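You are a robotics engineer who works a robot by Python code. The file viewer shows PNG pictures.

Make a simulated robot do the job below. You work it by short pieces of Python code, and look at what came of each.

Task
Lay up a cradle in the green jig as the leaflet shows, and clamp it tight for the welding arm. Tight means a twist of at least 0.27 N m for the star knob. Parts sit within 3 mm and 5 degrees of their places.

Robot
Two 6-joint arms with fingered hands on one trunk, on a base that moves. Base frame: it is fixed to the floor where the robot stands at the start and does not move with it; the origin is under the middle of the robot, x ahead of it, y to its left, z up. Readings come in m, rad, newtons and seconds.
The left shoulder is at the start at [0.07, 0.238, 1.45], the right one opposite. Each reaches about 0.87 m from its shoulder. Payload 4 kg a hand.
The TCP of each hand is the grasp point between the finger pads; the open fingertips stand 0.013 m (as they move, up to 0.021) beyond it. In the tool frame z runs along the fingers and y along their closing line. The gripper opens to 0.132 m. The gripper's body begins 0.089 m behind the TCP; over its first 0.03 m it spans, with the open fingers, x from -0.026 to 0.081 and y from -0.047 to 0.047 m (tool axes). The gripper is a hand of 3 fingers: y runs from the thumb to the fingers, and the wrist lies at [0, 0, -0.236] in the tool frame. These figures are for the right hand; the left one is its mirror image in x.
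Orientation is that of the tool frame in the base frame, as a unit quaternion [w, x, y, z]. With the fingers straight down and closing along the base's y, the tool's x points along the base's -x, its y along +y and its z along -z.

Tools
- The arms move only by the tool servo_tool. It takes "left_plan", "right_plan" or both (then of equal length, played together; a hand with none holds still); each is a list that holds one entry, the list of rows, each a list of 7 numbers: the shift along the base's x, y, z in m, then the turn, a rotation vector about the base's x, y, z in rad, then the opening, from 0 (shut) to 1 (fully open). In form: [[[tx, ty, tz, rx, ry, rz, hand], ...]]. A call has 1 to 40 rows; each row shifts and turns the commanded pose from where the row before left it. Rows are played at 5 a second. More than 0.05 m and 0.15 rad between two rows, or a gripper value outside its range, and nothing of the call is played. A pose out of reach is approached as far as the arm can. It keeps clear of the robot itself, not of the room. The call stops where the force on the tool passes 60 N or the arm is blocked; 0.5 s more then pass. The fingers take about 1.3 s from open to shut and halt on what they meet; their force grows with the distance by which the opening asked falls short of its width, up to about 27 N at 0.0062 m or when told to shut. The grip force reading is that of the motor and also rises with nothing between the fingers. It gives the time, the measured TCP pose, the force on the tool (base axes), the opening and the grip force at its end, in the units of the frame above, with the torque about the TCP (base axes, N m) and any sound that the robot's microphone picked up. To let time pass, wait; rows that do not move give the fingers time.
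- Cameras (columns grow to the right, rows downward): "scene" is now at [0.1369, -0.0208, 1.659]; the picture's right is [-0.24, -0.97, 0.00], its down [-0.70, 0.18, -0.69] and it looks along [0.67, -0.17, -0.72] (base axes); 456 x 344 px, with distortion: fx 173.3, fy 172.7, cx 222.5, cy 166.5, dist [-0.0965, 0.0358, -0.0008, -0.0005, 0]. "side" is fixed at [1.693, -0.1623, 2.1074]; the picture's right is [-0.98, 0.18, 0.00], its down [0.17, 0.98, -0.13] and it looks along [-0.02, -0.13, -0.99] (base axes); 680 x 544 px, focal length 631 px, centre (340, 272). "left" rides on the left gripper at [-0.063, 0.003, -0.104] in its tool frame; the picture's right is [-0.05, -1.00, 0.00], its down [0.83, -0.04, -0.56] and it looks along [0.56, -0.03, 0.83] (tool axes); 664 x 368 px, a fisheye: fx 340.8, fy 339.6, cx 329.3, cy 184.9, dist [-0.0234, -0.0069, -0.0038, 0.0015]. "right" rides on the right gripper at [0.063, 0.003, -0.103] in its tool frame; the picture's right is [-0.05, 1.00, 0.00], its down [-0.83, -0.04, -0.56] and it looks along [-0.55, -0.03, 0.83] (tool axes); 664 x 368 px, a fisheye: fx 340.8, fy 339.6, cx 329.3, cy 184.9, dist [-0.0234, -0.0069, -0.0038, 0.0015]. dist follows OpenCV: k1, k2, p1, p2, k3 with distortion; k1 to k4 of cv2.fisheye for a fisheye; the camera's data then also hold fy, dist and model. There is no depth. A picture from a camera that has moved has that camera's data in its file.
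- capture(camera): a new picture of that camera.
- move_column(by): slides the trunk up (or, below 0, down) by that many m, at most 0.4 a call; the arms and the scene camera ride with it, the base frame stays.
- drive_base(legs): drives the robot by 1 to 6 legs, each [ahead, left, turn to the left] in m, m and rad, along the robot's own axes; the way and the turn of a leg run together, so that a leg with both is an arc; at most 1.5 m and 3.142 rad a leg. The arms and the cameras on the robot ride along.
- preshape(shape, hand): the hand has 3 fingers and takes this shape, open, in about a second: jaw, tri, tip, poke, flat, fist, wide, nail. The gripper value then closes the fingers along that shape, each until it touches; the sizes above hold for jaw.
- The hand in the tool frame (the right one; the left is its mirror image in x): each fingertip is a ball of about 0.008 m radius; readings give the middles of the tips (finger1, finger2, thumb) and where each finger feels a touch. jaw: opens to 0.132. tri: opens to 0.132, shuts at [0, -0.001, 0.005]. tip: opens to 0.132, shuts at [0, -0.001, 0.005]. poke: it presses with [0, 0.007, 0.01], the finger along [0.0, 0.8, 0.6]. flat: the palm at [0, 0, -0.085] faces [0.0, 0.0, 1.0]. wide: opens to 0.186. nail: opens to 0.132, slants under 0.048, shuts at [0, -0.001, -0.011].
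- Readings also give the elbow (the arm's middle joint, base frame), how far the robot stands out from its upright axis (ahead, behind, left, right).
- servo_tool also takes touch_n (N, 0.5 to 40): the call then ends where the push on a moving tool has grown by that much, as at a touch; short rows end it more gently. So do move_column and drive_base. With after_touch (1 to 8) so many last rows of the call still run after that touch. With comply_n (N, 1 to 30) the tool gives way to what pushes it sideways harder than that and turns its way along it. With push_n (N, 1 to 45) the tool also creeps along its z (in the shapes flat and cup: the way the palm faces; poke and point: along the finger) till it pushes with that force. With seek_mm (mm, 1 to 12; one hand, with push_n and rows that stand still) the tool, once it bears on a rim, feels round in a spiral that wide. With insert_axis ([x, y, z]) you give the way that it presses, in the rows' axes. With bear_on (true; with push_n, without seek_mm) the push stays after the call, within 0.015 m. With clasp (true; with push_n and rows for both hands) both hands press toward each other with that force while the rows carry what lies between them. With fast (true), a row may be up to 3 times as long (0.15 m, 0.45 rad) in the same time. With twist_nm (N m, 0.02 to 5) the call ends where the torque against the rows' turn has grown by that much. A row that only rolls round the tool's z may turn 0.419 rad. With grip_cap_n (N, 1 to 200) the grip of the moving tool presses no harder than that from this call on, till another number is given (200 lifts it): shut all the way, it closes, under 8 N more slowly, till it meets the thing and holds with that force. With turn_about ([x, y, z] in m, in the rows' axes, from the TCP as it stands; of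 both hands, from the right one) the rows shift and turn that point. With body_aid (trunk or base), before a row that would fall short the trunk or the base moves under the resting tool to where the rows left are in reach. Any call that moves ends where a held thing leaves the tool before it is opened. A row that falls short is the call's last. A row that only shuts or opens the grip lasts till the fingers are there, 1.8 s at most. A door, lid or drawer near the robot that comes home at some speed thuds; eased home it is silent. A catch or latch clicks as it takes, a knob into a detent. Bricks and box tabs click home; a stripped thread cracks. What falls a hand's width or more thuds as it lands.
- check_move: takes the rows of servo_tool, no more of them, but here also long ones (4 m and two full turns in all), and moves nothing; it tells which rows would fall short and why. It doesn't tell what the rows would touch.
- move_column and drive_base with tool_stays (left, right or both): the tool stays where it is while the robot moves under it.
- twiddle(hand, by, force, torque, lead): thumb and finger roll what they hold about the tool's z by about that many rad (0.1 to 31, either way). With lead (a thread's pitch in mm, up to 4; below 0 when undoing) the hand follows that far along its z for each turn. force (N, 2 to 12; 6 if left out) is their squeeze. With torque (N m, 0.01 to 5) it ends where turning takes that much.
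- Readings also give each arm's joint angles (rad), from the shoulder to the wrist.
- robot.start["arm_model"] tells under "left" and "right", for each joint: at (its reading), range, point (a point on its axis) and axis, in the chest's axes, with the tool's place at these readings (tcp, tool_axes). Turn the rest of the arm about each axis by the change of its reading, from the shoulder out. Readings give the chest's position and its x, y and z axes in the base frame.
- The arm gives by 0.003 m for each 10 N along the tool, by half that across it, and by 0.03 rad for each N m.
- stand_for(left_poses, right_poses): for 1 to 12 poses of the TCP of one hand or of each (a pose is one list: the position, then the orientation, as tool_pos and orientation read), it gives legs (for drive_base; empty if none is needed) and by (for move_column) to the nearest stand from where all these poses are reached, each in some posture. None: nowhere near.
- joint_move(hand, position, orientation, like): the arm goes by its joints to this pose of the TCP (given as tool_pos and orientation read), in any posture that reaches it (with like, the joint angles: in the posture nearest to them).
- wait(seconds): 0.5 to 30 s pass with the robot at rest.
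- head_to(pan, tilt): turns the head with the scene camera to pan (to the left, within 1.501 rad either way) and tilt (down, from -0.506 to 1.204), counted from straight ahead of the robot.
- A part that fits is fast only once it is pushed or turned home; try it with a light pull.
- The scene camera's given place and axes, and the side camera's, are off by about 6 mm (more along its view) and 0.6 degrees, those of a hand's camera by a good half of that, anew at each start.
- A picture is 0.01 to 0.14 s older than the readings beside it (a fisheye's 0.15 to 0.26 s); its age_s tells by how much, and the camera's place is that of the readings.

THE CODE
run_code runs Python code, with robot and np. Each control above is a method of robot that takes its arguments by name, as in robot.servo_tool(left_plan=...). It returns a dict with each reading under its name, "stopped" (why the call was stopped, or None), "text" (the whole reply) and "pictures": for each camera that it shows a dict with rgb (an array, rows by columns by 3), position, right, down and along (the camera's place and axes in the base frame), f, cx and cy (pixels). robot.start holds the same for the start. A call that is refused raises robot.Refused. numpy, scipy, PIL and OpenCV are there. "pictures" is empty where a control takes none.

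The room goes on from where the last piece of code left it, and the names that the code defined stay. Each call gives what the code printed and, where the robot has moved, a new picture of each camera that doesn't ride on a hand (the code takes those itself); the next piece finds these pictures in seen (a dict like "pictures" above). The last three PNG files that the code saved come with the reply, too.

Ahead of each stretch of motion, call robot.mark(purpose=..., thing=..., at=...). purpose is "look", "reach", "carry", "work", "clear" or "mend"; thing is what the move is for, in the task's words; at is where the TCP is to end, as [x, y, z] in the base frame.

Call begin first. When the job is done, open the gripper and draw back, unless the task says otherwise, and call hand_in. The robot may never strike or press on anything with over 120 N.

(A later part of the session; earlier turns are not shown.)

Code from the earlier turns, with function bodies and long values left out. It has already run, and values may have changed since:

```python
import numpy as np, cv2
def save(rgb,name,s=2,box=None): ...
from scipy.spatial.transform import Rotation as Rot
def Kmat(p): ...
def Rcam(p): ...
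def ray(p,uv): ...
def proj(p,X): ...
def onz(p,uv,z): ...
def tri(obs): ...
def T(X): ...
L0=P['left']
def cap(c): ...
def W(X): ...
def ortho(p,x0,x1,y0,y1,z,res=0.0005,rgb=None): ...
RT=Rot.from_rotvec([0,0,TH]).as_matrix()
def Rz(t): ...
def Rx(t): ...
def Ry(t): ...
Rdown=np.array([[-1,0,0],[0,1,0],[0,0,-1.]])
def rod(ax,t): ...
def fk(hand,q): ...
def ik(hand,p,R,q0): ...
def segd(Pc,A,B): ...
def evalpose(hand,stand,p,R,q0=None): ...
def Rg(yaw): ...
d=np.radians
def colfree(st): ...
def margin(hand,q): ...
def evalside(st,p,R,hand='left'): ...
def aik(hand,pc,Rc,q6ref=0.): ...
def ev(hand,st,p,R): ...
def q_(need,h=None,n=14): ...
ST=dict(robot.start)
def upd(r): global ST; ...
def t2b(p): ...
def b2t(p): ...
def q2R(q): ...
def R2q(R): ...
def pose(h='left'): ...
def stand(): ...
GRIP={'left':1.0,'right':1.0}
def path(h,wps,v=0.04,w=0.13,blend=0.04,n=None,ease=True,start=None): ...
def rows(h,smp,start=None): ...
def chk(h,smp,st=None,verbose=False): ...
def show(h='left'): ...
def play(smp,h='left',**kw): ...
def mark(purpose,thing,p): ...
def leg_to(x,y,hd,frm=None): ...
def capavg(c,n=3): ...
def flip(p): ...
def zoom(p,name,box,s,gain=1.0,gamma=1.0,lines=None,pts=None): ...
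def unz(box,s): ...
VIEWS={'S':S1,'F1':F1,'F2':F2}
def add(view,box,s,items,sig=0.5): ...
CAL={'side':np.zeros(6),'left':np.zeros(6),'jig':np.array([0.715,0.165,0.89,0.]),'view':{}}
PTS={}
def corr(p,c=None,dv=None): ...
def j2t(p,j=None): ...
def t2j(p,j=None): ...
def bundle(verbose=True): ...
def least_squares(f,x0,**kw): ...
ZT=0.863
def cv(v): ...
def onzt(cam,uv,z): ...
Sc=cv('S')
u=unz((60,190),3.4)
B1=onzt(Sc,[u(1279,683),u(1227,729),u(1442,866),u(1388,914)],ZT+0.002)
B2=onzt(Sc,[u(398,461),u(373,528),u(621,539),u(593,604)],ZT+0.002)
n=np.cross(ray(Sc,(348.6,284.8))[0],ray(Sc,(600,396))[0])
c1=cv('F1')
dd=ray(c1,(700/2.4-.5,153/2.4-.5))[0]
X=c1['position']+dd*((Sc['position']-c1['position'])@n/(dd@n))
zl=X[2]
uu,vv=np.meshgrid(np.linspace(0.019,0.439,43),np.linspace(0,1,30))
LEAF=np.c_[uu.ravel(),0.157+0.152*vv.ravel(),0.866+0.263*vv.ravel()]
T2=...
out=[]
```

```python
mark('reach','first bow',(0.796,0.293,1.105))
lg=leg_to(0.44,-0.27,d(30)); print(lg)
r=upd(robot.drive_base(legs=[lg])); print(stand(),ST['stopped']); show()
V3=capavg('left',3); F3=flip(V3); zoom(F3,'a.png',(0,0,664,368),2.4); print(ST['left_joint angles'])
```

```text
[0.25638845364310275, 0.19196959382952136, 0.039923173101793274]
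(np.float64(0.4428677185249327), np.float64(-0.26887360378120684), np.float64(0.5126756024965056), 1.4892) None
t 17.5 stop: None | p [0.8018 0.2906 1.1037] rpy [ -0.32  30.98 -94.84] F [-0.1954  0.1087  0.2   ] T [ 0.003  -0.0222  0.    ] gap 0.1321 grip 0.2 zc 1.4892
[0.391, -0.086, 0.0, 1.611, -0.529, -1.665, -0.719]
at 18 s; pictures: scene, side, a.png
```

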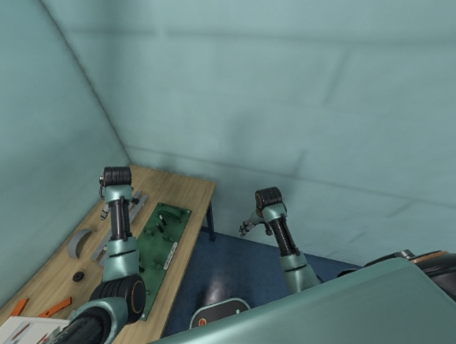

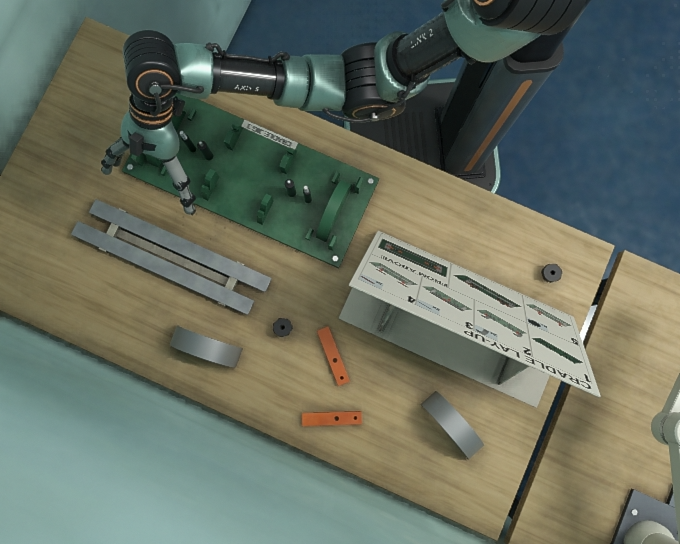

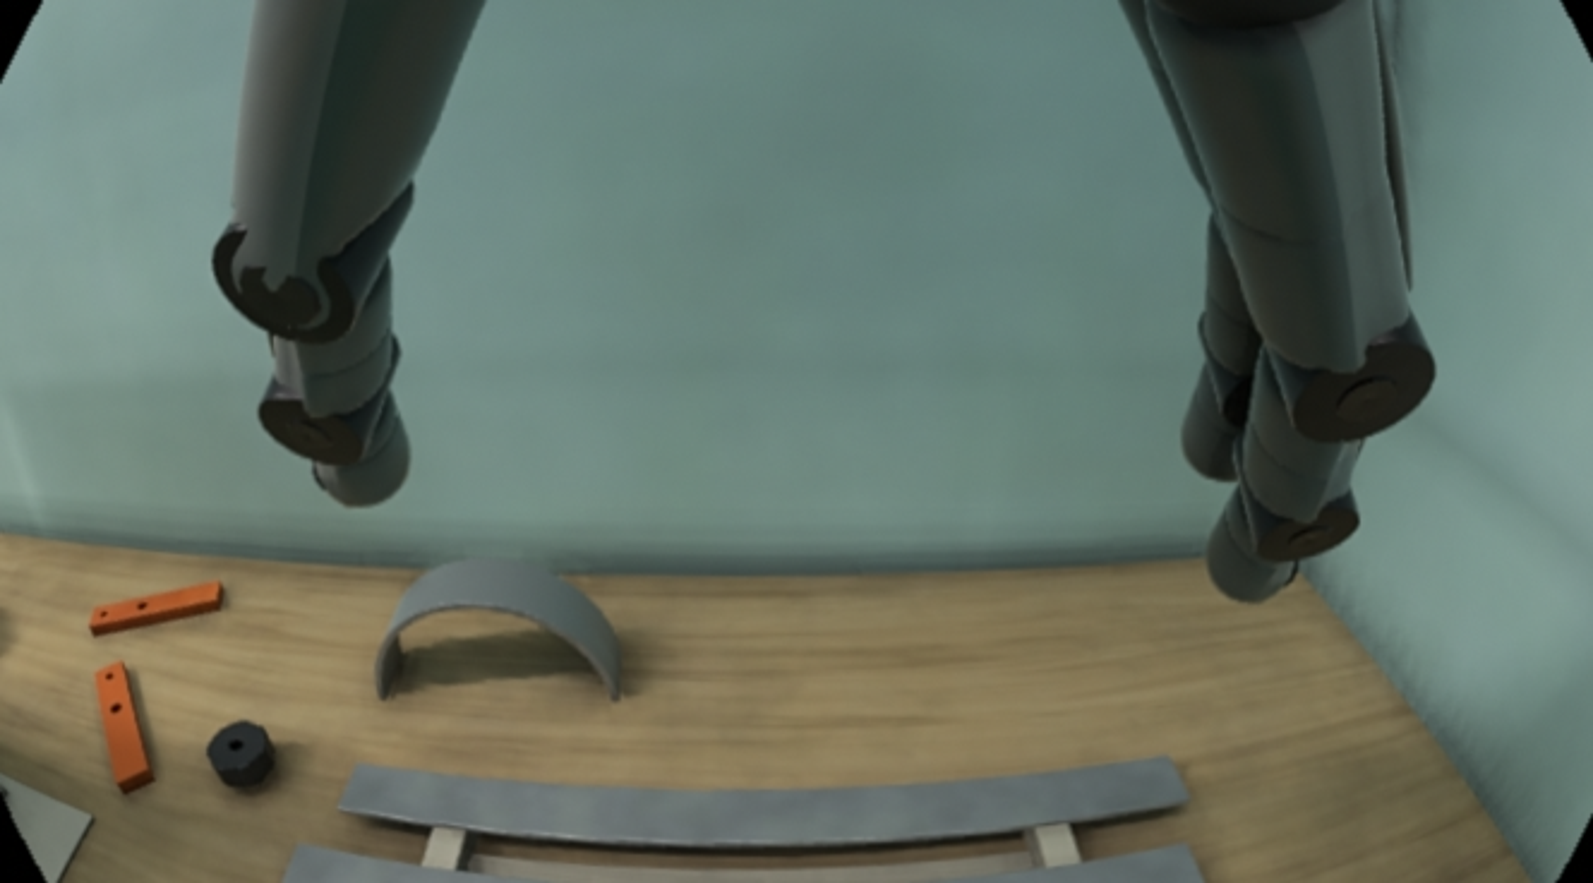

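```python
VIEWS['F3']=F3
zoom(F3,'a.png',(20,225,280,345),6,1.2,0.9)
Rb1=Rg(d(-24.1))
s1=path('left',[((0.60,0.42,1.03),Rg(d(-45)),0.7),((0.45,0.44,0.99),Rg(d(-30)),0.55)])
chk('left',s1,verbose=True)
s2=path('left',[((0.25,0.444,0.98),Rb1,0.55),((0.155,0.444,0.96),Rb1,0.55),((0.155,0.444,0.926),Rb1,0.55)],start=s1[-1][:2])
chk('left',s2,verbose=True)
print(robot.check_move(left_plan=[rows('left',s1+s2)])['text'])
```

```text
[0.791 0.298 1.1  ] mg 0.33 cl 0.224 [ 0.39 -0.05  0.    1.59 -0.48 -1.68 -0.66]
[0.77  0.311 1.092] mg 0.28 cl 0.198 [ 0.38  0.04  0.    1.6  -0.36 -1.73 -0.57]
[0.745 0.327 1.083] mg 0.23 cl 0.168 [ 0.37  0.14  0.    1.59 -0.21 -1.77 -0.45]
[0.72  0.343 1.074] mg 0.21 cl 0.140 [ 0.36  0.25  0.    1.58 -0.06 -1.79 -0.32]
[0.695 0.359 1.065] mg 0.21 cl 0.114 [ 0.35  0.36  0.    1.55  0.11 -1.8  -0.21]
[0.671 0.375 1.056] mg 0.23 cl 0.092 [ 0.33  0.46  0.    1.51  0.27 -1.78 -0.1 ]
[0.646 0.391 1.047] mg 0.27 cl 0.079 [ 0.31  0.56  0.    1.45  0.42 -1.74 -0.01]
[0.621 0.406 1.038] mg 0.32 cl 0.073 [ 0.29  0.65  0.    1.38  0.57 -1.69  0.06]
[0.592 0.419 1.028] mg 0.37 cl 0.074 [ 0.25  0.73  0.    1.32  0.7  -1.64  0.11]
[0.558 0.426 1.019] mg 0.44 cl 0.077 [ 0.16  0.81  0.    1.33  0.8  -1.56  0.17]
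[0.521 0.43  1.009] mg 0.53 cl 0.083 [ 0.04  0.91  0.    1.34  0.91 -1.47  0.23]
[0.485 0.435 0.999] mg 0.64 cl 0.084 [-0.07  0.99  0.    1.34  1.02 -1.37  0.28]
[0.461 0.439 0.993] mg 0.71 cl 0.081 [-0.15  1.05  0.    1.33  1.09 -1.3   0.3 ]
[0.45 0.44 0.99] mg 0.74 cl 0.081 [-0.19  1.07  0.    1.32  1.12 -1.27  0.31]
left rows 14 min margin 0.21 min leaflet clearance 0.073 q6 -0.66 0.31 max dq 0.16
[0.434 0.44  0.989] mg 0.80 cl 0.081 [-0.26  1.12  0.    1.33  1.19 -1.21  0.31]
[0.403 0.441 0.988] mg 0.74 cl 0.082 [-0.41  1.22  0.    1.33  1.33 -1.09  0.31]
[0.368 0.442 0.986] mg 0.53 cl 0.083 [-0.62  1.35  0.    1.32  1.53 -0.92  0.27]
  unreachable [0.332  0.4424 0.9841]
  unreachable [0.2962 0.4431 0.9823]
  unreachable [0.2605 0.4437 0.9797]
  unreachable [0.2252 0.444  0.9746]
[0.19  0.444 0.967] mg -0.00 cl 0.085 [-1.15  1.45  0.    1.03  2.39 -0.63 -0.42]
[0.159 0.444 0.957] mg 0.22 cl 0.085 [-0.94  1.29  0.    0.89  2.16 -0.75 -0.44]
[0.155 0.444 0.937] mg 0.43 cl 0.083 [-0.72  1.18  0.    0.78  1.94 -0.84 -0.45]
[0.155 0.444 0.926] mg 0.41 cl 0.073 [-0.62  1.13  0.    0.71  1.85 -0.87 -0.47]
left rows 11 min margin -0.00 min leaflet clearance 0.073 q6 -0.47 0.31 max dq 0.86
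left hand would fall short: row 18, 19, 20, 21 (row 18: the arm can't take that pose from this posture; short by 0.011 m and 0.0 rad; another posture of the arm reaches the last pose; with body_aid the robot looks for a place from which the rows are in reach)
left fingertips at the last pose, as now bent (base frame): [[1.569, 0.031, 0.923], [1.556, 0.051, 0.923], [1.436, -0.037, 0.923]]
at 18 s; pictures: scene, side, a.png
```

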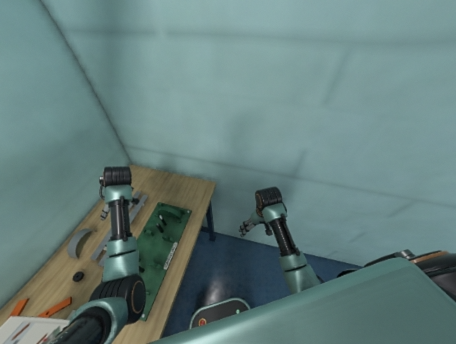

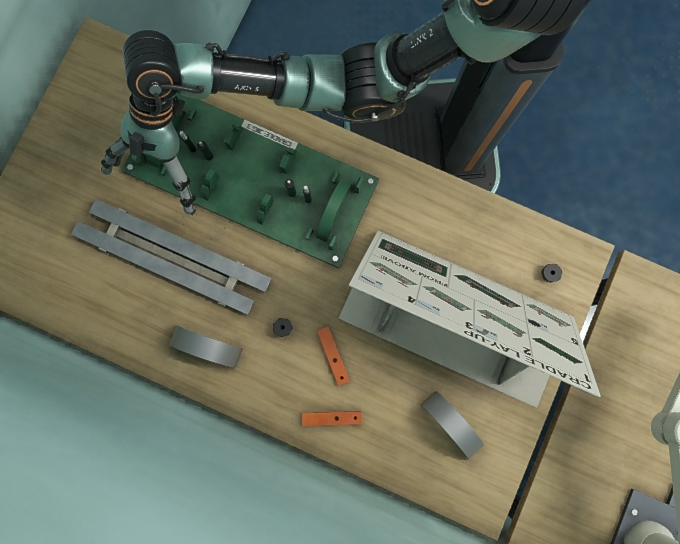

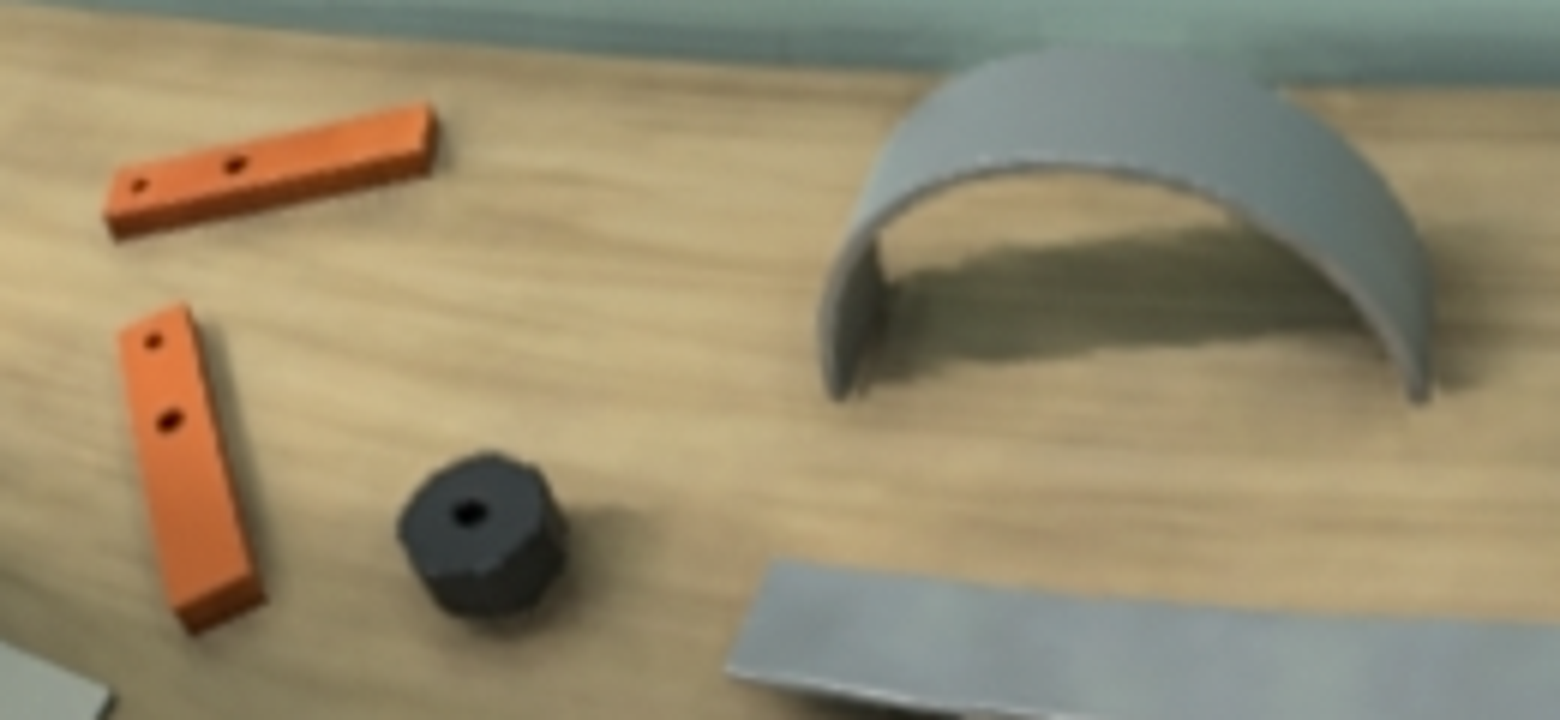

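```python
s1=path('left',[((0.60,0.42,1.02),Rg(d(-45)),0.7),((0.45,0.435,0.975),Rg(d(-30)),0.58)])
chk('left',s1)
s2=path('left',[((0.33,0.435,0.948),Rb1,0.58),((0.22,0.425,0.945),Rb1,0.58),((0.175,0.435,0.943),Rb1,0.58)],start=s1[-1][:2],v=0.03)
chk('left',s2,verbose=True)
print(robot.check_move(left_plan=[rows('left',s1+s2)])['text'])
```

```text
left rows 14 min margin 0.22 min leaflet clearance 0.068 q6 -0.66 0.29 max dq 0.16
[0.438 0.435 0.972] mg 0.78 cl 0.076 [-0.22  1.05  0.    1.3   1.12 -1.22  0.3 ]
[0.415 0.435 0.967] mg 0.85 cl 0.076 [-0.3   1.1   0.    1.3   1.19 -1.15  0.3 ]
[0.389 0.435 0.961] mg 0.75 cl 0.076 [-0.4   1.15  0.    1.28  1.28 -1.07  0.29]
[0.362 0.435 0.955] mg 0.66 cl 0.076 [-0.49  1.19  0.    1.26  1.37 -0.99  0.26]
[0.335 0.434 0.951] mg 0.57 cl 0.075 [-0.59  1.23  0.    1.24  1.46 -0.91  0.23]
[0.308 0.433 0.948] mg 0.46 cl 0.074 [-0.69  1.27  0.    1.22  1.58 -0.83  0.17]
[0.281 0.431 0.947] mg 0.35 cl 0.072 [-0.81  1.32  0.    1.2   1.72 -0.74  0.09]
[0.254 0.428 0.946] mg 0.24 cl 0.069 [-0.91  1.35  0.    1.17  1.88 -0.67 -0.02]
[0.227 0.426 0.945] mg 0.16 cl 0.067 [-0.99  1.36  0.    1.13  2.01 -0.64 -0.14]
[0.2   0.429 0.944] mg 0.18 cl 0.070 [-0.97  1.32  0.    1.05  2.05 -0.67 -0.25]
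[0.183 0.433 0.943] mg 0.23 cl 0.074 [-0.92  1.28  0.    0.98  2.05 -0.71 -0.32]
[0.175 0.435 0.943] mg 0.26 cl 0.076 [-0.9   1.26  0.    0.94  2.04 -0.73 -0.35]
left rows 12 min margin 0.16 min leaflet clearance 0.067 q6 -0.35 0.3 max dq 0.15
every row is in reach
left fingertips at the last pose, as now bent (base frame): [[1.58, 0.012, 0.939], [1.568, 0.032, 0.939], [1.447, -0.056, 0.94]]
at 18 s; pictures: scene, side
```

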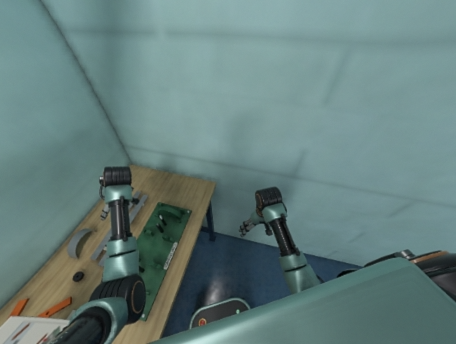

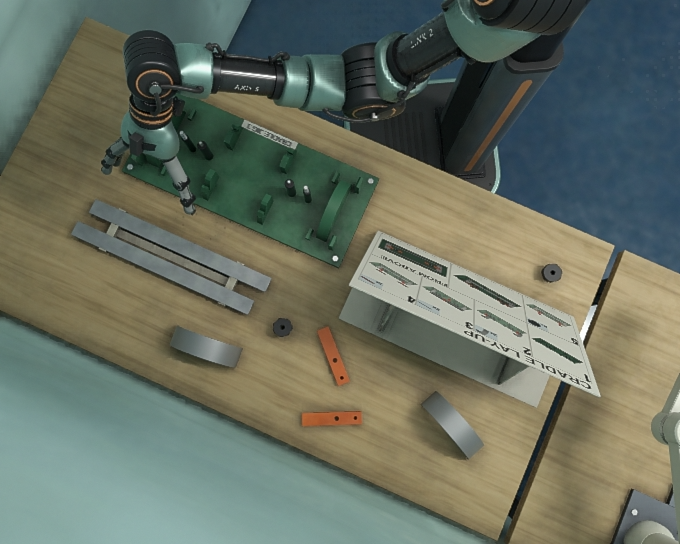

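```python
mark('reach','first bow',(0.155,0.444,0.927))
play(s1)
F4=flip(capavg('left',3)); VIEWS['F4']=F4; zoom(F4,'a.png',(0,0,664,368),2.4); print(ST['left_fingertips'],ST['left_joint angles'])
```

```text
t 21.3 stop: None | p [0.4469 0.4383 0.9748] rpy [  0.13   0.22 -30.16] F [-0.6385  0.048   0.4   ] T [ 0.0117 -0.0526  0.02  ] gap 0.0761 grip 0.1 zc 1.4886
[[-0.0121, 0.0458, 0.0051], [0.0123, 0.0457, 0.0055], [0.0, -0.048, 0.0034]] [-0.175, 1.03, 0.0, 1.3, 1.084, -1.262, 0.29]
at 21 s; pictures: scene, side, a.png
```

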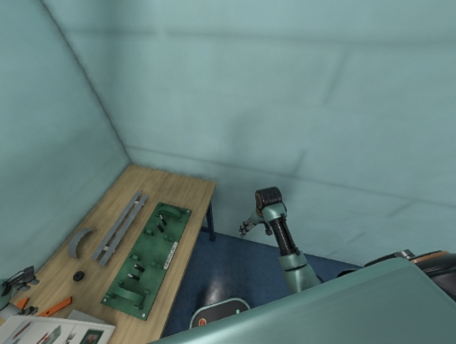

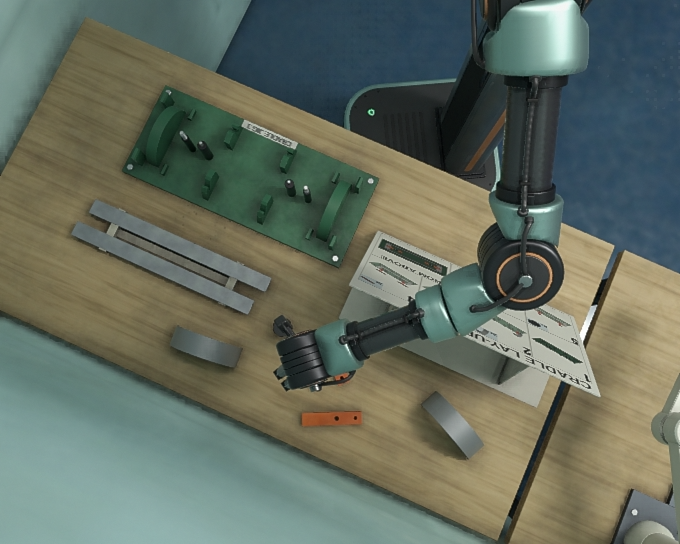

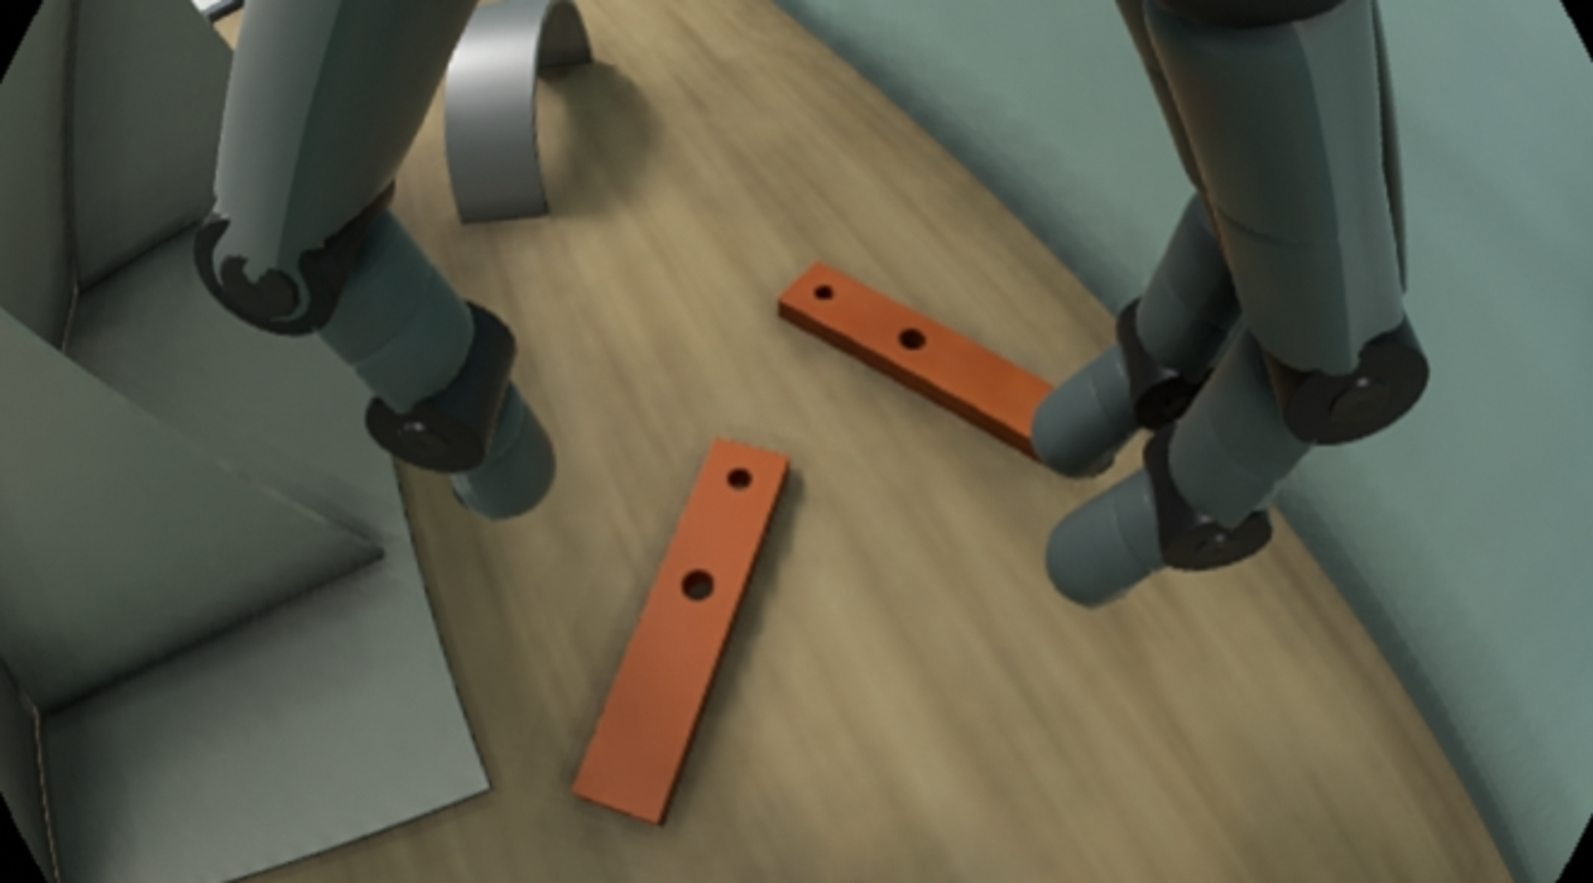

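```python
def toolray(cam,p,uv):
    o=p['tR'].T@(cam['position']-p['tp']); return o,ray(cam,uv)[0]@p['tR']
def ontool(v,uv,axis,val):
    p=VIEWS[v]; o,dd=toolray(corr(p),p,uv); return o+dd*(val-o[axis])/dd[axis]
uf=unz((0,0),2.4)
for v,items in(('F4',[('thPIP',262,283,-0.011),('thDIP',420,432,-0.0095),('thTip',508,470,0),('f1PIP',1360,395,-0.023),('f1DIP',1215,543,-0.0215),('f1Tip',1092,560,-0.012),('f2Tip',1072,435,0.012)]),
               ('F3',[('thPIP',280,298,-0.011),('thDIP',308,432,-0.0095),('thTip',364,460,0),('f1PIP',1366,395,-0.023),('f1DIP',1308,537,-0.0215),('f1Tip',1250,557,-0.012),('f2Tip',1222,440,0.012)])):
    for n,X,Y,x in items: print(v,n,ontool(v,uf(X,Y),0,x))
add('F3',(20,225),6,[('s1_h',170,420),('s1_p',153,341),('s2_h',235,164),('s2_p',139,186),('s1_n1',172,607),('s1_n2',257,570),('s2_n1',433,142),('k2',469,513),('B_fl',727,668),('B_rl',775,562),('stand_r',112,690),('b2_fl',828,400),('b2_fr',1432,403)],0.5)
add('F3',(0,0),2.4,[('B_fr',1189,799),('B_rr',1168,757),('A_rl',298,845),('A_rr',1187,845)],0.7)
add('S',(60,190),3.4,[('s1_p',958,638),('s2_h',941,777),('s2_p',1004,775),('b1_r1',1279,683),('b1_r2',1227,729)],0.35)
add('F4',(0,0),2.4,[('s1_h',697,585),('s1_p',738,478),('s2_h',911,339),('s2_p',823,292),('s1_n1',573,792),('s1_n2',660,820),('stand_r',490,787),('b1_r1',463,224),('b1_r2',548,214)],0.5)
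bundle()
for n in PTS:
    if n[:2] in('s1','s2','b1','b2','k2','B_','A_'): print(n,PTS[n])
```

```text
F4 thPIP [-0.011  -0.0574 -0.0509]
F4 thDIP [-0.0095 -0.049  -0.0196]
F4 thTip [ 0.     -0.0462  0.0053]
F4 f1PIP [-0.023   0.0557 -0.0528]
F4 f1DIP [-0.0215  0.0545 -0.0197]
F4 f1Tip [-0.012   0.0466  0.0049]
F4 f2Tip [0.012  0.0467 0.0064]
F3 thPIP [-0.011  -0.053  -0.0536]
F3 thDIP [-0.0095 -0.0657 -0.0258]
F3 thTip [ 0.     -0.0713 -0.0032]
F3 f1PIP [-0.023  0.049 -0.059]
F3 f1DIP [-0.0215  0.0602 -0.0302]
F3 f1Tip [-0.012   0.0671 -0.0053]
F3 f2Tip [ 0.012   0.0699 -0.0008]
S rms 0.27 []
F1 rms 0.35 []
F2 rms 0.33 []
F3 rms 0.35 [('s2_n1', None, None, [-1.4, 0.2])]
F4 rms 0.11 []
side [-0.0031  0.0016 -0.0029 -0.0022  0.0003  0.0088] 
left [ 0.0013  0.0009 -0.0002  0.0021  0.0002  0.0045] +- [0.0013 0.0015 0.0025 0.0015 0.0026 0.0016] 
jig [0.7206 0.1619 0.8748 0.0082] +- [0.0016 0.0012 0.0027 0.0019]
A_fl [0.5901 0.335  0.8792]
A_fr [0.9762 0.3381 0.8807]
A_rl [0.5902 0.3632 0.8813]
A_rr [0.9767 0.367  0.8805]
B_fl [0.6023 0.3884 0.8818]
B_fr [0.9879 0.3931 0.8798]
B_rl [0.6018 0.4174 0.881 ]
B_rr [0.9875 0.4205 0.8809]
b2_fl [0.5841 0.4811 0.8638]
b2_fr [0.7208 0.495  0.8631]
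k2 [0.5295 0.4112 0.8854]
s1_h [0.4112 0.4264 0.8728]
s1_n1 [0.4514 0.3731 0.8736]
s1_n2 [0.4666 0.3906 0.8717]
s2_n1 [0.4272 0.5452 0.8739]
b1_r1 [0.2087 0.3984 0.8634]
b1_r2 [0.2253 0.4344 0.864 ]
s1_p [0.3853 0.4511 0.8731]
s2_h [0.362  0.5253 0.8727]
s2_p [0.3299 0.5092 0.873 ]
at 21 s; pictures: none, as the robot has not moved
```

```python
ZT=0.8635
Sc=cv('S'); u=unz((60,190),3.4)
B1=onzt(Sc,[u(1279,683),u(1227,729),u(1442,866),u(1388,914)],ZT+0.001); cb1=B1.mean(0); cb1[2]=ZT
dd=(B1[2]+B1[3]-B1[0]-B1[1]); yb1=np.arctan2(-dd[1],-dd[0]); print(cb1,np.degrees(yb1))
RB=0.0675
def bowgrip(c,yaw,phi,r=0.0625):
    """c: bow's centre on its foot plane; hand leans by phi toward its camera side"""
    R=Rg(yaw)@Ry(phi); return np.array(c)-r*R[:,2],R
cfL=j2t([-0.185,0,0]); cfR=j2t([0.185,0,0]); yj=CAL['jig'][3]
for phi in(15,22,26):
    print('phi',phi)
    for nm,c,yw in(('pick',cb1,yb1),('pick+2',cb1+[0,0.01,0.025],yb1),('m1',[0.22,0.475,ZT+0.025],yb1),('m2',[0.3,0.48,ZT+0.025],yb1),('m3',[0.4,0.48,ZT+0.035],yb1),('fL+',cfL+[0,0,0.075],yj-np.pi/2),('fL',cfL,yj-np.pi/2)):
        p,R=bowgrip(c,yw,d(phi)); r=ev('left',stand(),p,R); print('  ',nm,p,'wrist',p-0.236*R[:,2],None if r is None else ('mg %.2f cl %.3f'%r[:2],r[2].round(2)))
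```

```text
[0.1554 0.4438 0.8635] -24.040751424667384
phi 15
   pick [0.1702 0.4372 0.9239] wrist [0.226  0.4123 1.1518] ('mg 0.34 cl 0.055', array([-0.81,  1.2 ,  0.  ,  1.09,  1.35, -0.73,  0.22]))
   pick+2 [0.1702 0.4472 0.9489] wrist [0.226  0.4223 1.1768] ('mg 0.17 cl 0.068', array([-0.98,  1.35,  0.  ,  1.14,  1.55, -0.65,  0.23]))
   m1 [0.2348 0.4684 0.9489] wrist [0.2906 0.4435 1.1768] ('mg 0.53 cl 0.088', array([-0.62,  1.22,  0.  ,  1.12,  1.24, -0.92,  0.28]))
   m2 [0.3148 0.4734 0.9489] wrist [0.3706 0.4485 1.1768] ('mg 0.84 cl 0.073', array([-0.31,  1.07,  0.  ,  1.14,  0.96, -1.15,  0.33]))
   m3 [0.4148 0.4734 0.9589] wrist [0.4706 0.4485 1.1868] ('mg 0.62 cl 0.052', array([ 0.01,  0.88,  0.  ,  1.13,  0.67, -1.39,  0.35]))
   fL+ [0.5357 0.1442 1.0102] wrist [0.5362 0.0831 1.2382] ('mg 0.21 cl 0.126', array([-0.51,  0.16,  0.  ,  2.31, -0.1 , -1.68, -0.44]))
   fL [0.5357 0.1442 0.9352] wrist [0.5362 0.0831 1.1632] ('mg 0.44 cl 0.096', array([-0.51,  0.1 ,  0.  ,  2.07, -0.15, -1.44, -0.44]))
phi 22
   pick [0.1768 0.4343 0.9214] wrist [0.2575 0.3983 1.1403] ('mg 0.40 cl 0.037', array([-0.76,  1.16,  0.  ,  1.17,  1.04, -0.83,  0.45]))
   pick+2 [0.1768 0.4443 0.9464] wrist [0.2575 0.4083 1.1653] ('mg 0.25 cl 0.054', array([-0.9 ,  1.3 ,  0.  ,  1.22,  1.19, -0.77,  0.5 ]))
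   m1 [0.2414 0.4655 0.9464] wrist [0.3221 0.4294 1.1653] ('mg 0.61 cl 0.069', array([-0.54,  1.15,  0.  ,  1.18,  0.97, -1.03,  0.44]))
   m2 [0.3214 0.4705 0.9464] wrist [0.4021 0.4344 1.1653] ('mg 0.74 cl 0.052', array([-0.24,  0.99,  0.  ,  1.17,  0.72, -1.26,  0.42]))
   m3 [0.4214 0.4705 0.9564] wrist [0.5021 0.4344 1.1753] ('mg 0.54 cl 0.033', array([ 0.07,  0.79,  0.  ,  1.13,  0.46, -1.47,  0.38]))
   fL+ [0.5358 0.1369 1.0078] wrist [0.5365 0.0485 1.2266] ('mg 0.20 cl 0.137', array([-0.57, -0.08,  0.  ,  2.31, -0.39, -1.53, -0.58]))
   fL [0.5358 0.1369 0.9328] wrist [0.5365 0.0485 1.1516] ('mg 0.35 cl 0.106', array([-0.56, -0.05,  0.  ,  2.07, -0.38, -1.32, -0.47]))
phi 26
   pick [0.1804 0.4326 0.9197] wrist [0.2749 0.3905 1.1318] ('mg 0.45 cl 0.025', array([-0.7 ,  1.12,  0.  ,  1.2 ,  0.89, -0.92,  0.54]))
   pick+2 [0.1804 0.4426 0.9447] wrist [0.2749 0.4005 1.1568] ('mg 0.33 cl 0.045', array([-0.82,  1.25,  0.  ,  1.25,  1.01, -0.87,  0.59]))
   m1 [0.245  0.4638 0.9447] wrist [0.3395 0.4217 1.1568] ('mg 0.67 cl 0.056', array([-0.49,  1.1 ,  0.  ,  1.2 ,  0.82, -1.11,  0.49]))
   m2 [0.325  0.4688 0.9447] wrist [0.4195 0.4267 1.1568] ('mg 0.68 cl 0.039', array([-0.19,  0.94,  0.  ,  1.18,  0.59, -1.33,  0.44]))
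   m3 [0.425  0.4688 0.9547] wrist [0.5195 0.4267 1.1668] ('mg 0.50 cl 0.022', array([ 0.11,  0.74,  0.  ,  1.12,  0.33, -1.51,  0.39]))
   fL+ [0.5358 0.133  1.006 ] wrist [0.5367 0.0295 1.2181] ('mg 0.20 cl 0.142', array([-0.61, -0.2 ,  0.  ,  2.3 , -0.53, -1.4 , -0.63]))
   fL [0.5358 0.133  0.931 ] wrist [0.5367 0.0295 1.1431] ('mg 0.27 cl 0.111', array([-0.59, -0.13,  0.  ,  2.05, -0.51, -1.23, -0.47]))
at 21 s; pictures: none, as the robot has not moved
```

```python
PHI=d(20)
def cm(smp,h='left'):
    t=robot.check_move(**{h+'_plan':[rows(h,smp)]})['text']; print(t.split('\n')[0][:400])
seq=[bowgrip(c,yw,PHI)+(0.5,) for c,yw in(([0.3,0.475,ZT+0.03],yb1),([0.2,0.455,ZT+0.025],yb1),(cb1,yb1),([0.22,0.475,ZT+0.025],yb1),([0.4,0.485,ZT+0.04],yb1),([0.55,0.45,ZT+0.08],d(-60)),([0.58,0.3,ZT+0.09],d(-85)),(cfL+[0,0,0.075],yj-np.pi/2),(cfL,yj-np.pi/2))]
chk('left',seq,verbose=True); cm(seq)
```

```text
[0.32  0.466 0.952] mg 0.78 cl 0.065 [-0.3   1.04  0.    1.21  0.82 -1.23  0.43]
[0.22  0.446 0.947] mg 0.37 cl 0.059 [-0.78  1.27  0.    1.25  1.14 -0.87  0.5 ]
[0.175 0.435 0.922] mg 0.37 cl 0.043 [-0.78  1.18  0.    1.15  1.13 -0.8   0.4 ]
[0.24  0.466 0.947] mg 0.58 cl 0.075 [-0.57  1.17  0.    1.17  1.04 -1.    0.4 ]
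[0.42  0.476 0.962] mg 0.55 cl 0.043 [ 0.07  0.83  0.    1.13  0.52 -1.46  0.37]
[0.561 0.431 1.002] mg 0.43 cl 0.051 [ 0.13  0.64  0.    1.45  0.28 -1.58 -0.07]
[0.582 0.279 1.012] mg 0.34 cl 0.100 [-0.19  0.45  0.    1.99  0.11 -1.67 -0.29]
[0.536 0.139 1.009] mg 0.20 cl 0.134 [-0.55 -0.01  0.    2.31 -0.31 -1.58 -0.54]
[0.536 0.139 0.934] mg 0.39 cl 0.103 [-0.55 -0.01  0.    2.07 -0.32 -1.36 -0.47]
left rows 9 min margin 0.20 min leaflet clearance 0.043 q6 -0.54 0.5 max dq 0.64
every row is in reach
at 21 s; pictures: scene, side
```

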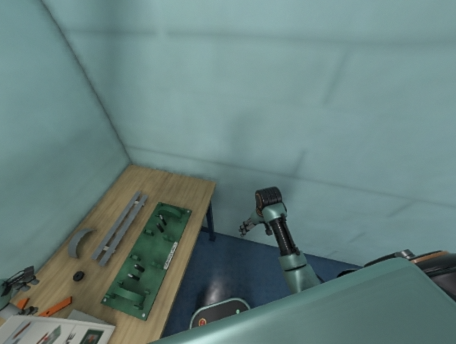

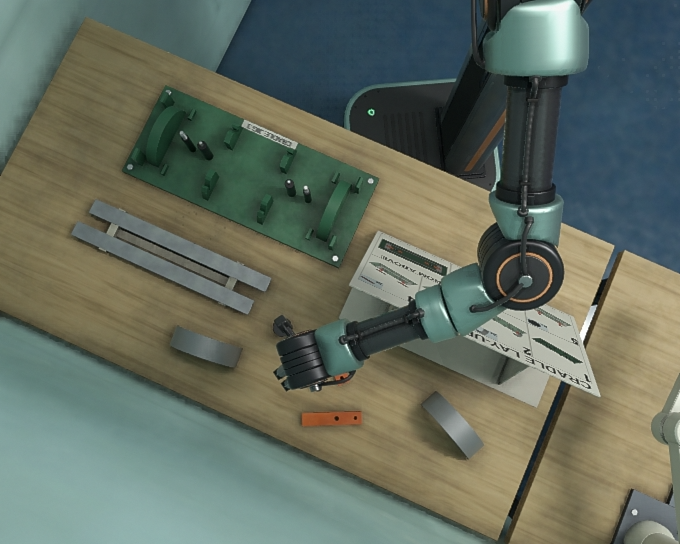

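```python
pg,Rgp=bowgrip(cb1,yb1,PHI); pre=pg-0.024*Rgp[:,2]
s2=path('left',[((0.31,0.452,0.955),Rg(yb1)@Ry(d(12)),0.56),((0.225,0.436,0.951),Rgp,0.56),(pre,Rgp,0.56)],v=0.032)
chk('left',s2); cm(s2)
play(s2); print('target',pre)
F5=flip(capavg('left',3)); VIEWS['F5']=F5
def bowlines(c,yaw,R0=RB,w=0.02,Rm=None):
    t=np.linspace(0,np.pi,40); Rm=Rz(yaw) if Rm is None else Rm
    L=[np.c_[R0*np.cos(t),np.full(40,s*w),R0*np.sin(t)] for s in(-1,1)]+[np.array([[s*R0,-w,0],[s*R0,w,0]]) for s in(-1,1)]
    return [l@Rm.T+c for l in L]
def pl(cam,L): return [proj(cam,t2b(l)) for l in L]
zoom(F5,'a.png',(0,0,664,368),2.4,lines=pl(corr(F5),bowlines(cb1,yb1)))
```

```text
left rows 11 min margin 0.15 min leaflet clearance 0.044 q6 0.3 0.58 max dq 0.12
every row is in reach
t 23.9 stop: None | p [0.1844 0.4282 0.9459] rpy [ -0.12  19.59 -24.  ] F [ 0.5383 -0.9645  0.2   ] T [0.0165 0.0113 0.    ] gap 0.0738 grip 0.0 zc 1.4887
target [0.1824 0.4318 0.9448]
at 24 s; pictures: scene, side, a.png
```

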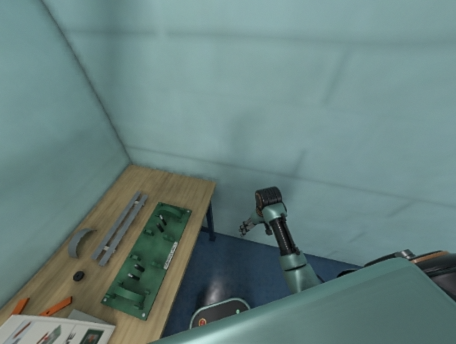

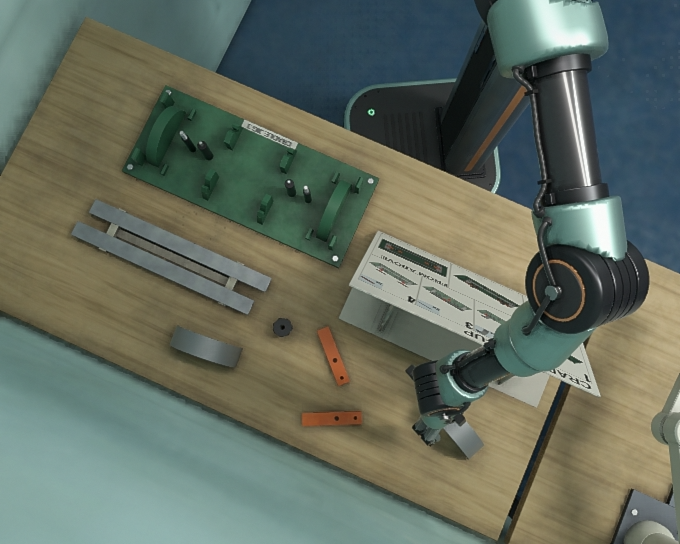

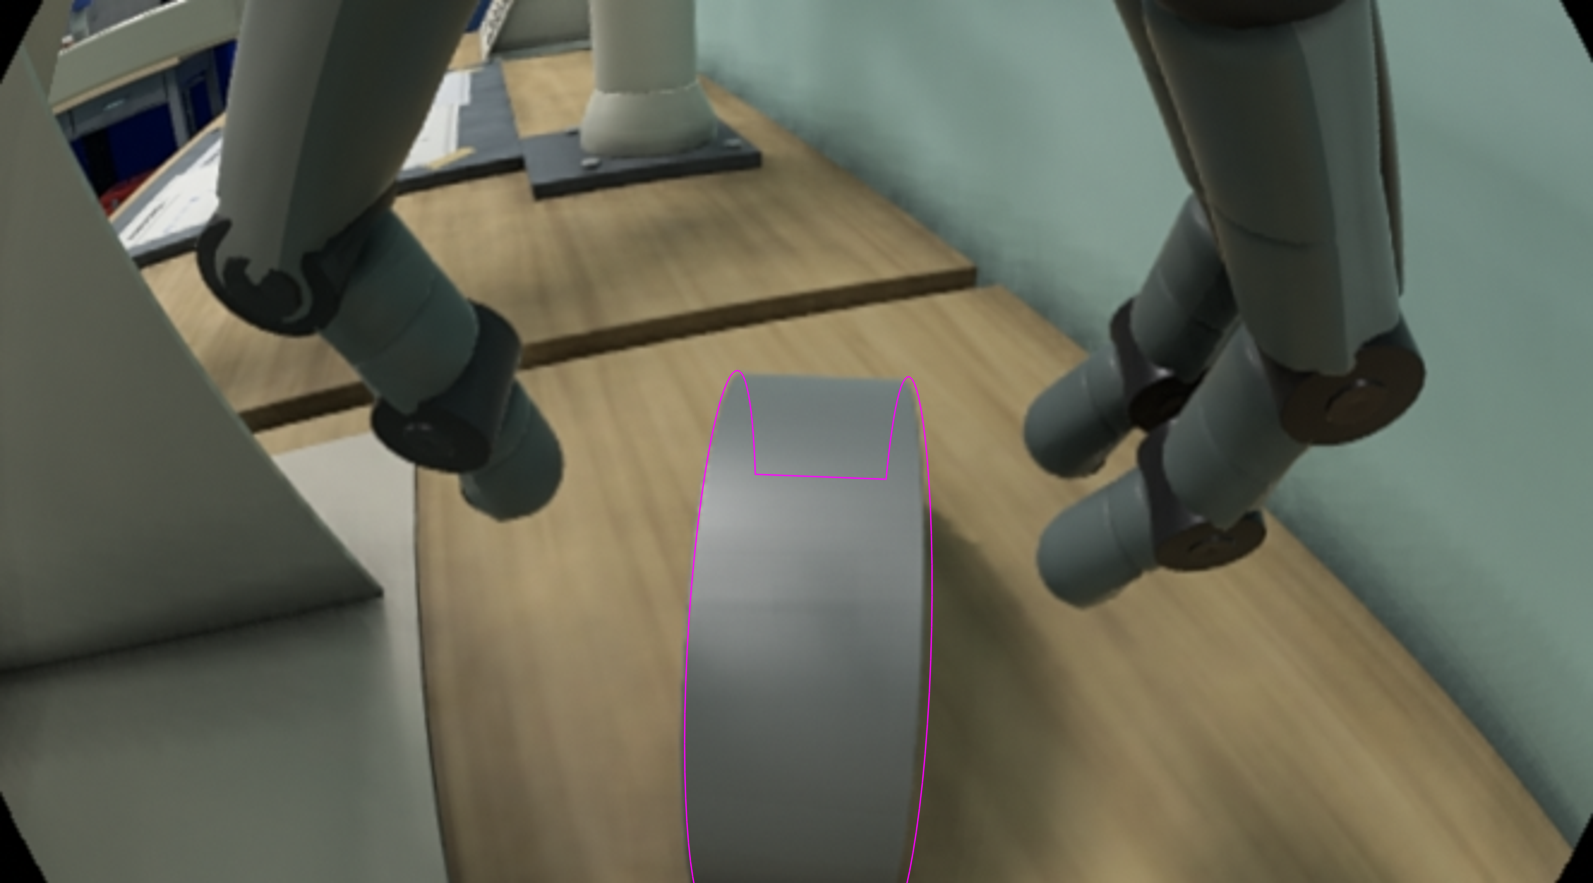

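```python
r=robot.capture(camera='left'); print(r['text'][:600]); print([k for k in r if k!='pictures'])
def tool_from_cam(p):
    return p['position']
for v in ('F1','F2','F3','F4','F5'):
    p=VIEWS[v]; print(v,p['tR'].T@(p['position']-p['tp']), (p['tR'].T@Rcam(p))[:,2])
```

```text
taken
['stopped', 'text', 'taken']
F1 [-0.0617  0.0046 -0.1036] [ 0.5539 -0.0276  0.8321]
F2 [-0.0634  0.0046 -0.1032] [ 0.5515 -0.0306  0.8336]
F3 [-0.06    0.003  -0.1038] [ 0.5526 -0.0306  0.8329]
F4 [-0.0645  0.0052 -0.1028] [ 0.5549 -0.0328  0.8313]
F5 [-0.063   0.0029 -0.1024] [ 0.554  -0.0292  0.832 ]
at 24 s; pictures: none, as the robot has not moved
```

```python
print(b2t(F5['position']),b2t(cap('left')['position']))
print(ST['left_tool_pos'],ST['left_orientation'],ST['robot x, y, heading'],ST['chest position'],ST['chest axes'],ST['left_joint angles'])
upd(robot.wait(seconds=0.5)); show()
print(ST['left_tool_pos'],ST['left_orientation'],ST['robot x, y, heading'],ST['chest position'],ST['chest axes'],ST['left_joint angles'])
c=cap('left'); print(b2t(c['position']), q2R(ST['left_orientation']).T@(c['position']-ST['left_tool_pos']))
print(np.abs(flip(c)['rgb'].astype(float)-F5['rgb']).mean())
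g=lambda im:cv2.cvtColor(im,cv2.COLOR_RGB2GRAY).astype(np.float32)[20:200,200:420]
print(cv2.phaseCorrelate(g(flip(c)['rgb']),g(F5['rgb'])))
```

```text
[0.2712 0.3929 1.0212] [0.2712 0.3929 1.0212]
[1.5148, -0.0281, 0.9459] [-0.149, 0.48, 0.86, 0.082] [1.3347, -0.7495, -0.087] [1.3355, -0.7467, 1.4887] [[0.9964, -0.0852, -0.001], [0.0852, 0.9964, -0.0014], [0.0011, 0.0013, 1.0]] [-1.051, 1.395, 0.0, 1.286, 1.302, -0.651, 0.56]
t 24.4 stop: None | p [0.1843 0.4283 0.946 ] rpy [ -0.12  19.59 -24.  ] F [-0.2738 -0.3083  0.8   ] T [ 0.0035 -0.0582  0.01  ] gap 0.0738 grip 0.1 zc 1.4888
[1.5148, -0.0279, 0.946] [-0.149, 0.48, 0.86, 0.082] [1.3347, -0.7495, -0.087] [1.3356, -0.7467, 1.4888] [[0.9964, -0.0851, -0.001], [0.0851, 0.9964, -0.0014], [0.0012, 0.0013, 1.0]] [-1.051, 1.395, 0.0, 1.286, 1.3, -0.653, 0.562]
[0.2714 0.393  1.0212] [-0.0633  0.003  -0.1024]
2.1112929980792736
((0.6146015604577286, -0.4997237293415253), 1.0373209631649065)
at 24 s; pictures: scene, side
```

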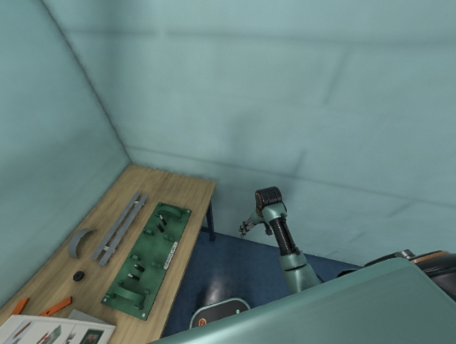

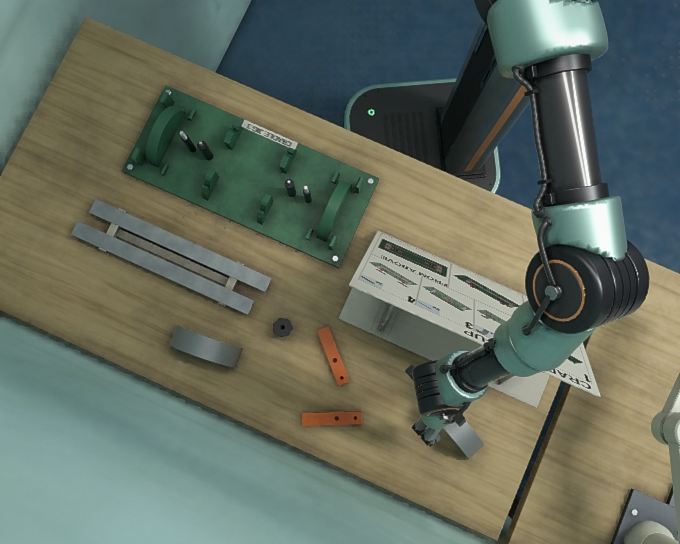

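```python
def rawR(p):
    R=Rcam(p); return R*[-1,-1,1] if p.get('flipped') else R
Ms=[VIEWS[v]['tR'].T@rawR(VIEWS[v]) for v in('F1','F2','F3','F4','F5')]+[q2R(robot.start['left_orientation']).T@Rcam(L0)]
MC=Rot.from_matrix(np.array(Ms)).mean().as_matrix(); MP=np.array([-0.063,0.0033,-0.1036])
print(MC,[Rot.from_matrix(m@MC.T).as_rotvec().round(4) for m in Ms])
def tool_from_cam(p):
    R=rawR(p)@MC.T; return b2t(p['position']-R@MP),RT.T@R
p4,R4=tool_from_cam(F4); p5,R5=tool_from_cam(F5); print(p4,p5,p5-p4,'cmd',pre-np.array([0.4469,0.4383,0.9748]))
def fkpose(h='left'):
    t,Rq,_,_=fk(h,np.array(ST[h+'_joint angles'])); A=np.array(ST['chest axes']).T
    return b2t(A@t+ST['chest position']),RT.T@A@Rq
print(fkpose()[0],pose()[0])
for v in('F1','F2','F3','F4'): print(v,CAL['view'][v], tool_from_cam(VIEWS[v])[0]-b2t(VIEWS[v]['tp']))
```

```text
[[-0.0533  0.831   0.5538]
 [-0.9986 -0.0441 -0.0299]
 [-0.0005 -0.5546  0.8321]] [array([-0.0023,  0.0001,  0.0007]), array([ 0.001 , -0.0027,  0.0002]), array([ 0.0007, -0.0013, -0.0003]), array([ 0.0022,  0.0015, -0.0018]), array([-0.    ,  0.0002,  0.0013]), array([-0.0015,  0.0022, -0.    ])]
[0.4488 0.439  0.9741] [0.1838 0.4281 0.9448] [-0.265  -0.0109 -0.0294] cmd [-0.2645 -0.0065 -0.03  ]
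[0.1806 0.4271 0.9464] [0.1843 0.4283 0.946 ]
F1 [-0.0001  0.     -0.0002  0.0007  0.0009  0.0002] [0.0016 0.0012 0.0006]
F2 [ 0.      0.0001  0.0003 -0.0002 -0.0002  0.0008] [ 0.0012 -0.0004 -0.0008]
F3 [ 0.0003 -0.0002 -0.0005 -0.0008 -0.0003 -0.0013] [-0.0002  0.0024  0.0016]
F4 [-0.0002  0.      0.0004  0.0002  0.0004 -0.0001] [ 0.0019  0.0007 -0.0007]
at 24 s; pictures: none, as the robot has not moved
```

```python
CP={}
def sync():
    c=cap('left'); CP['left']=tool_from_cam(c); return c
_pose0=pose
def pose(h='left'):
    return CP[h] if h in CP else _pose0(h)
def play(smp,h='left',**kw):
    r=upd(robot.servo_tool(**{h+'_plan':[rows(h,smp)]},**kw)); GRIP[h]=smp[-1][2]; sync(); show(h)
    p,R=pose(h); print('   err to aim mm',((p-smp[-1][0])*1000).round(1),'deg',np.degrees(Rot.from_matrix(R@smp[-1][1].T).as_rotvec()).round(2),'| reading-cam',((_pose0(h)[0]-p)*1000).round(1))
    tx=[l for l in r['text'].split('\n') if any(w in l.lower() for w in('sound','touch','heard','stop','short','click','thud'))]
    if tx: print('   ',tx)
    return r
def grip(g,n=1,h='left',**kw):
    r=upd(robot.servo_tool(**{h+'_plan':[[[0,0,0,0,0,0,float(g)]]*n]},**kw)); GRIP[h]=g; sync(); show(h); print('   tips',ST[h+'_fingertips'])
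    tx=[l for l in r['text'].split('\n') if any(w in l.lower() for w in('sound','touch','heard','stop','short','click','thud'))]
    if tx: print('   ',tx)
    return r
sync()
pg,Rgp=bowgrip(cb1,yb1,PHI,0.0672); pg=pg-0.0006*Rgp[:,1]
s3=path('left',[(pg,Rgp,0.42)],v=0.008); play(s3)
F6=flip(capavg('left',2)); zoom(F6,'a.png',(0,0,664,368),2.4,lines=pl(corr(F6),bowlines(cb1,yb1)))
```

```text
t 26.0 stop: None | p [0.1777 0.4346 0.9268] rpy [  0.11  19.96 -23.91] F [0.2392 0.8904 0.4   ] T [0.   0.   0.02] gap 0.0558 grip 0.1 zc 1.4888
   err to aim mm [1.5 0.7 0.2] deg [ 0.08 -0.07  0.1 ] | reading-cam [-2.  -1.  -1.1]
at 26 s; pictures: scene, side, a.png
```

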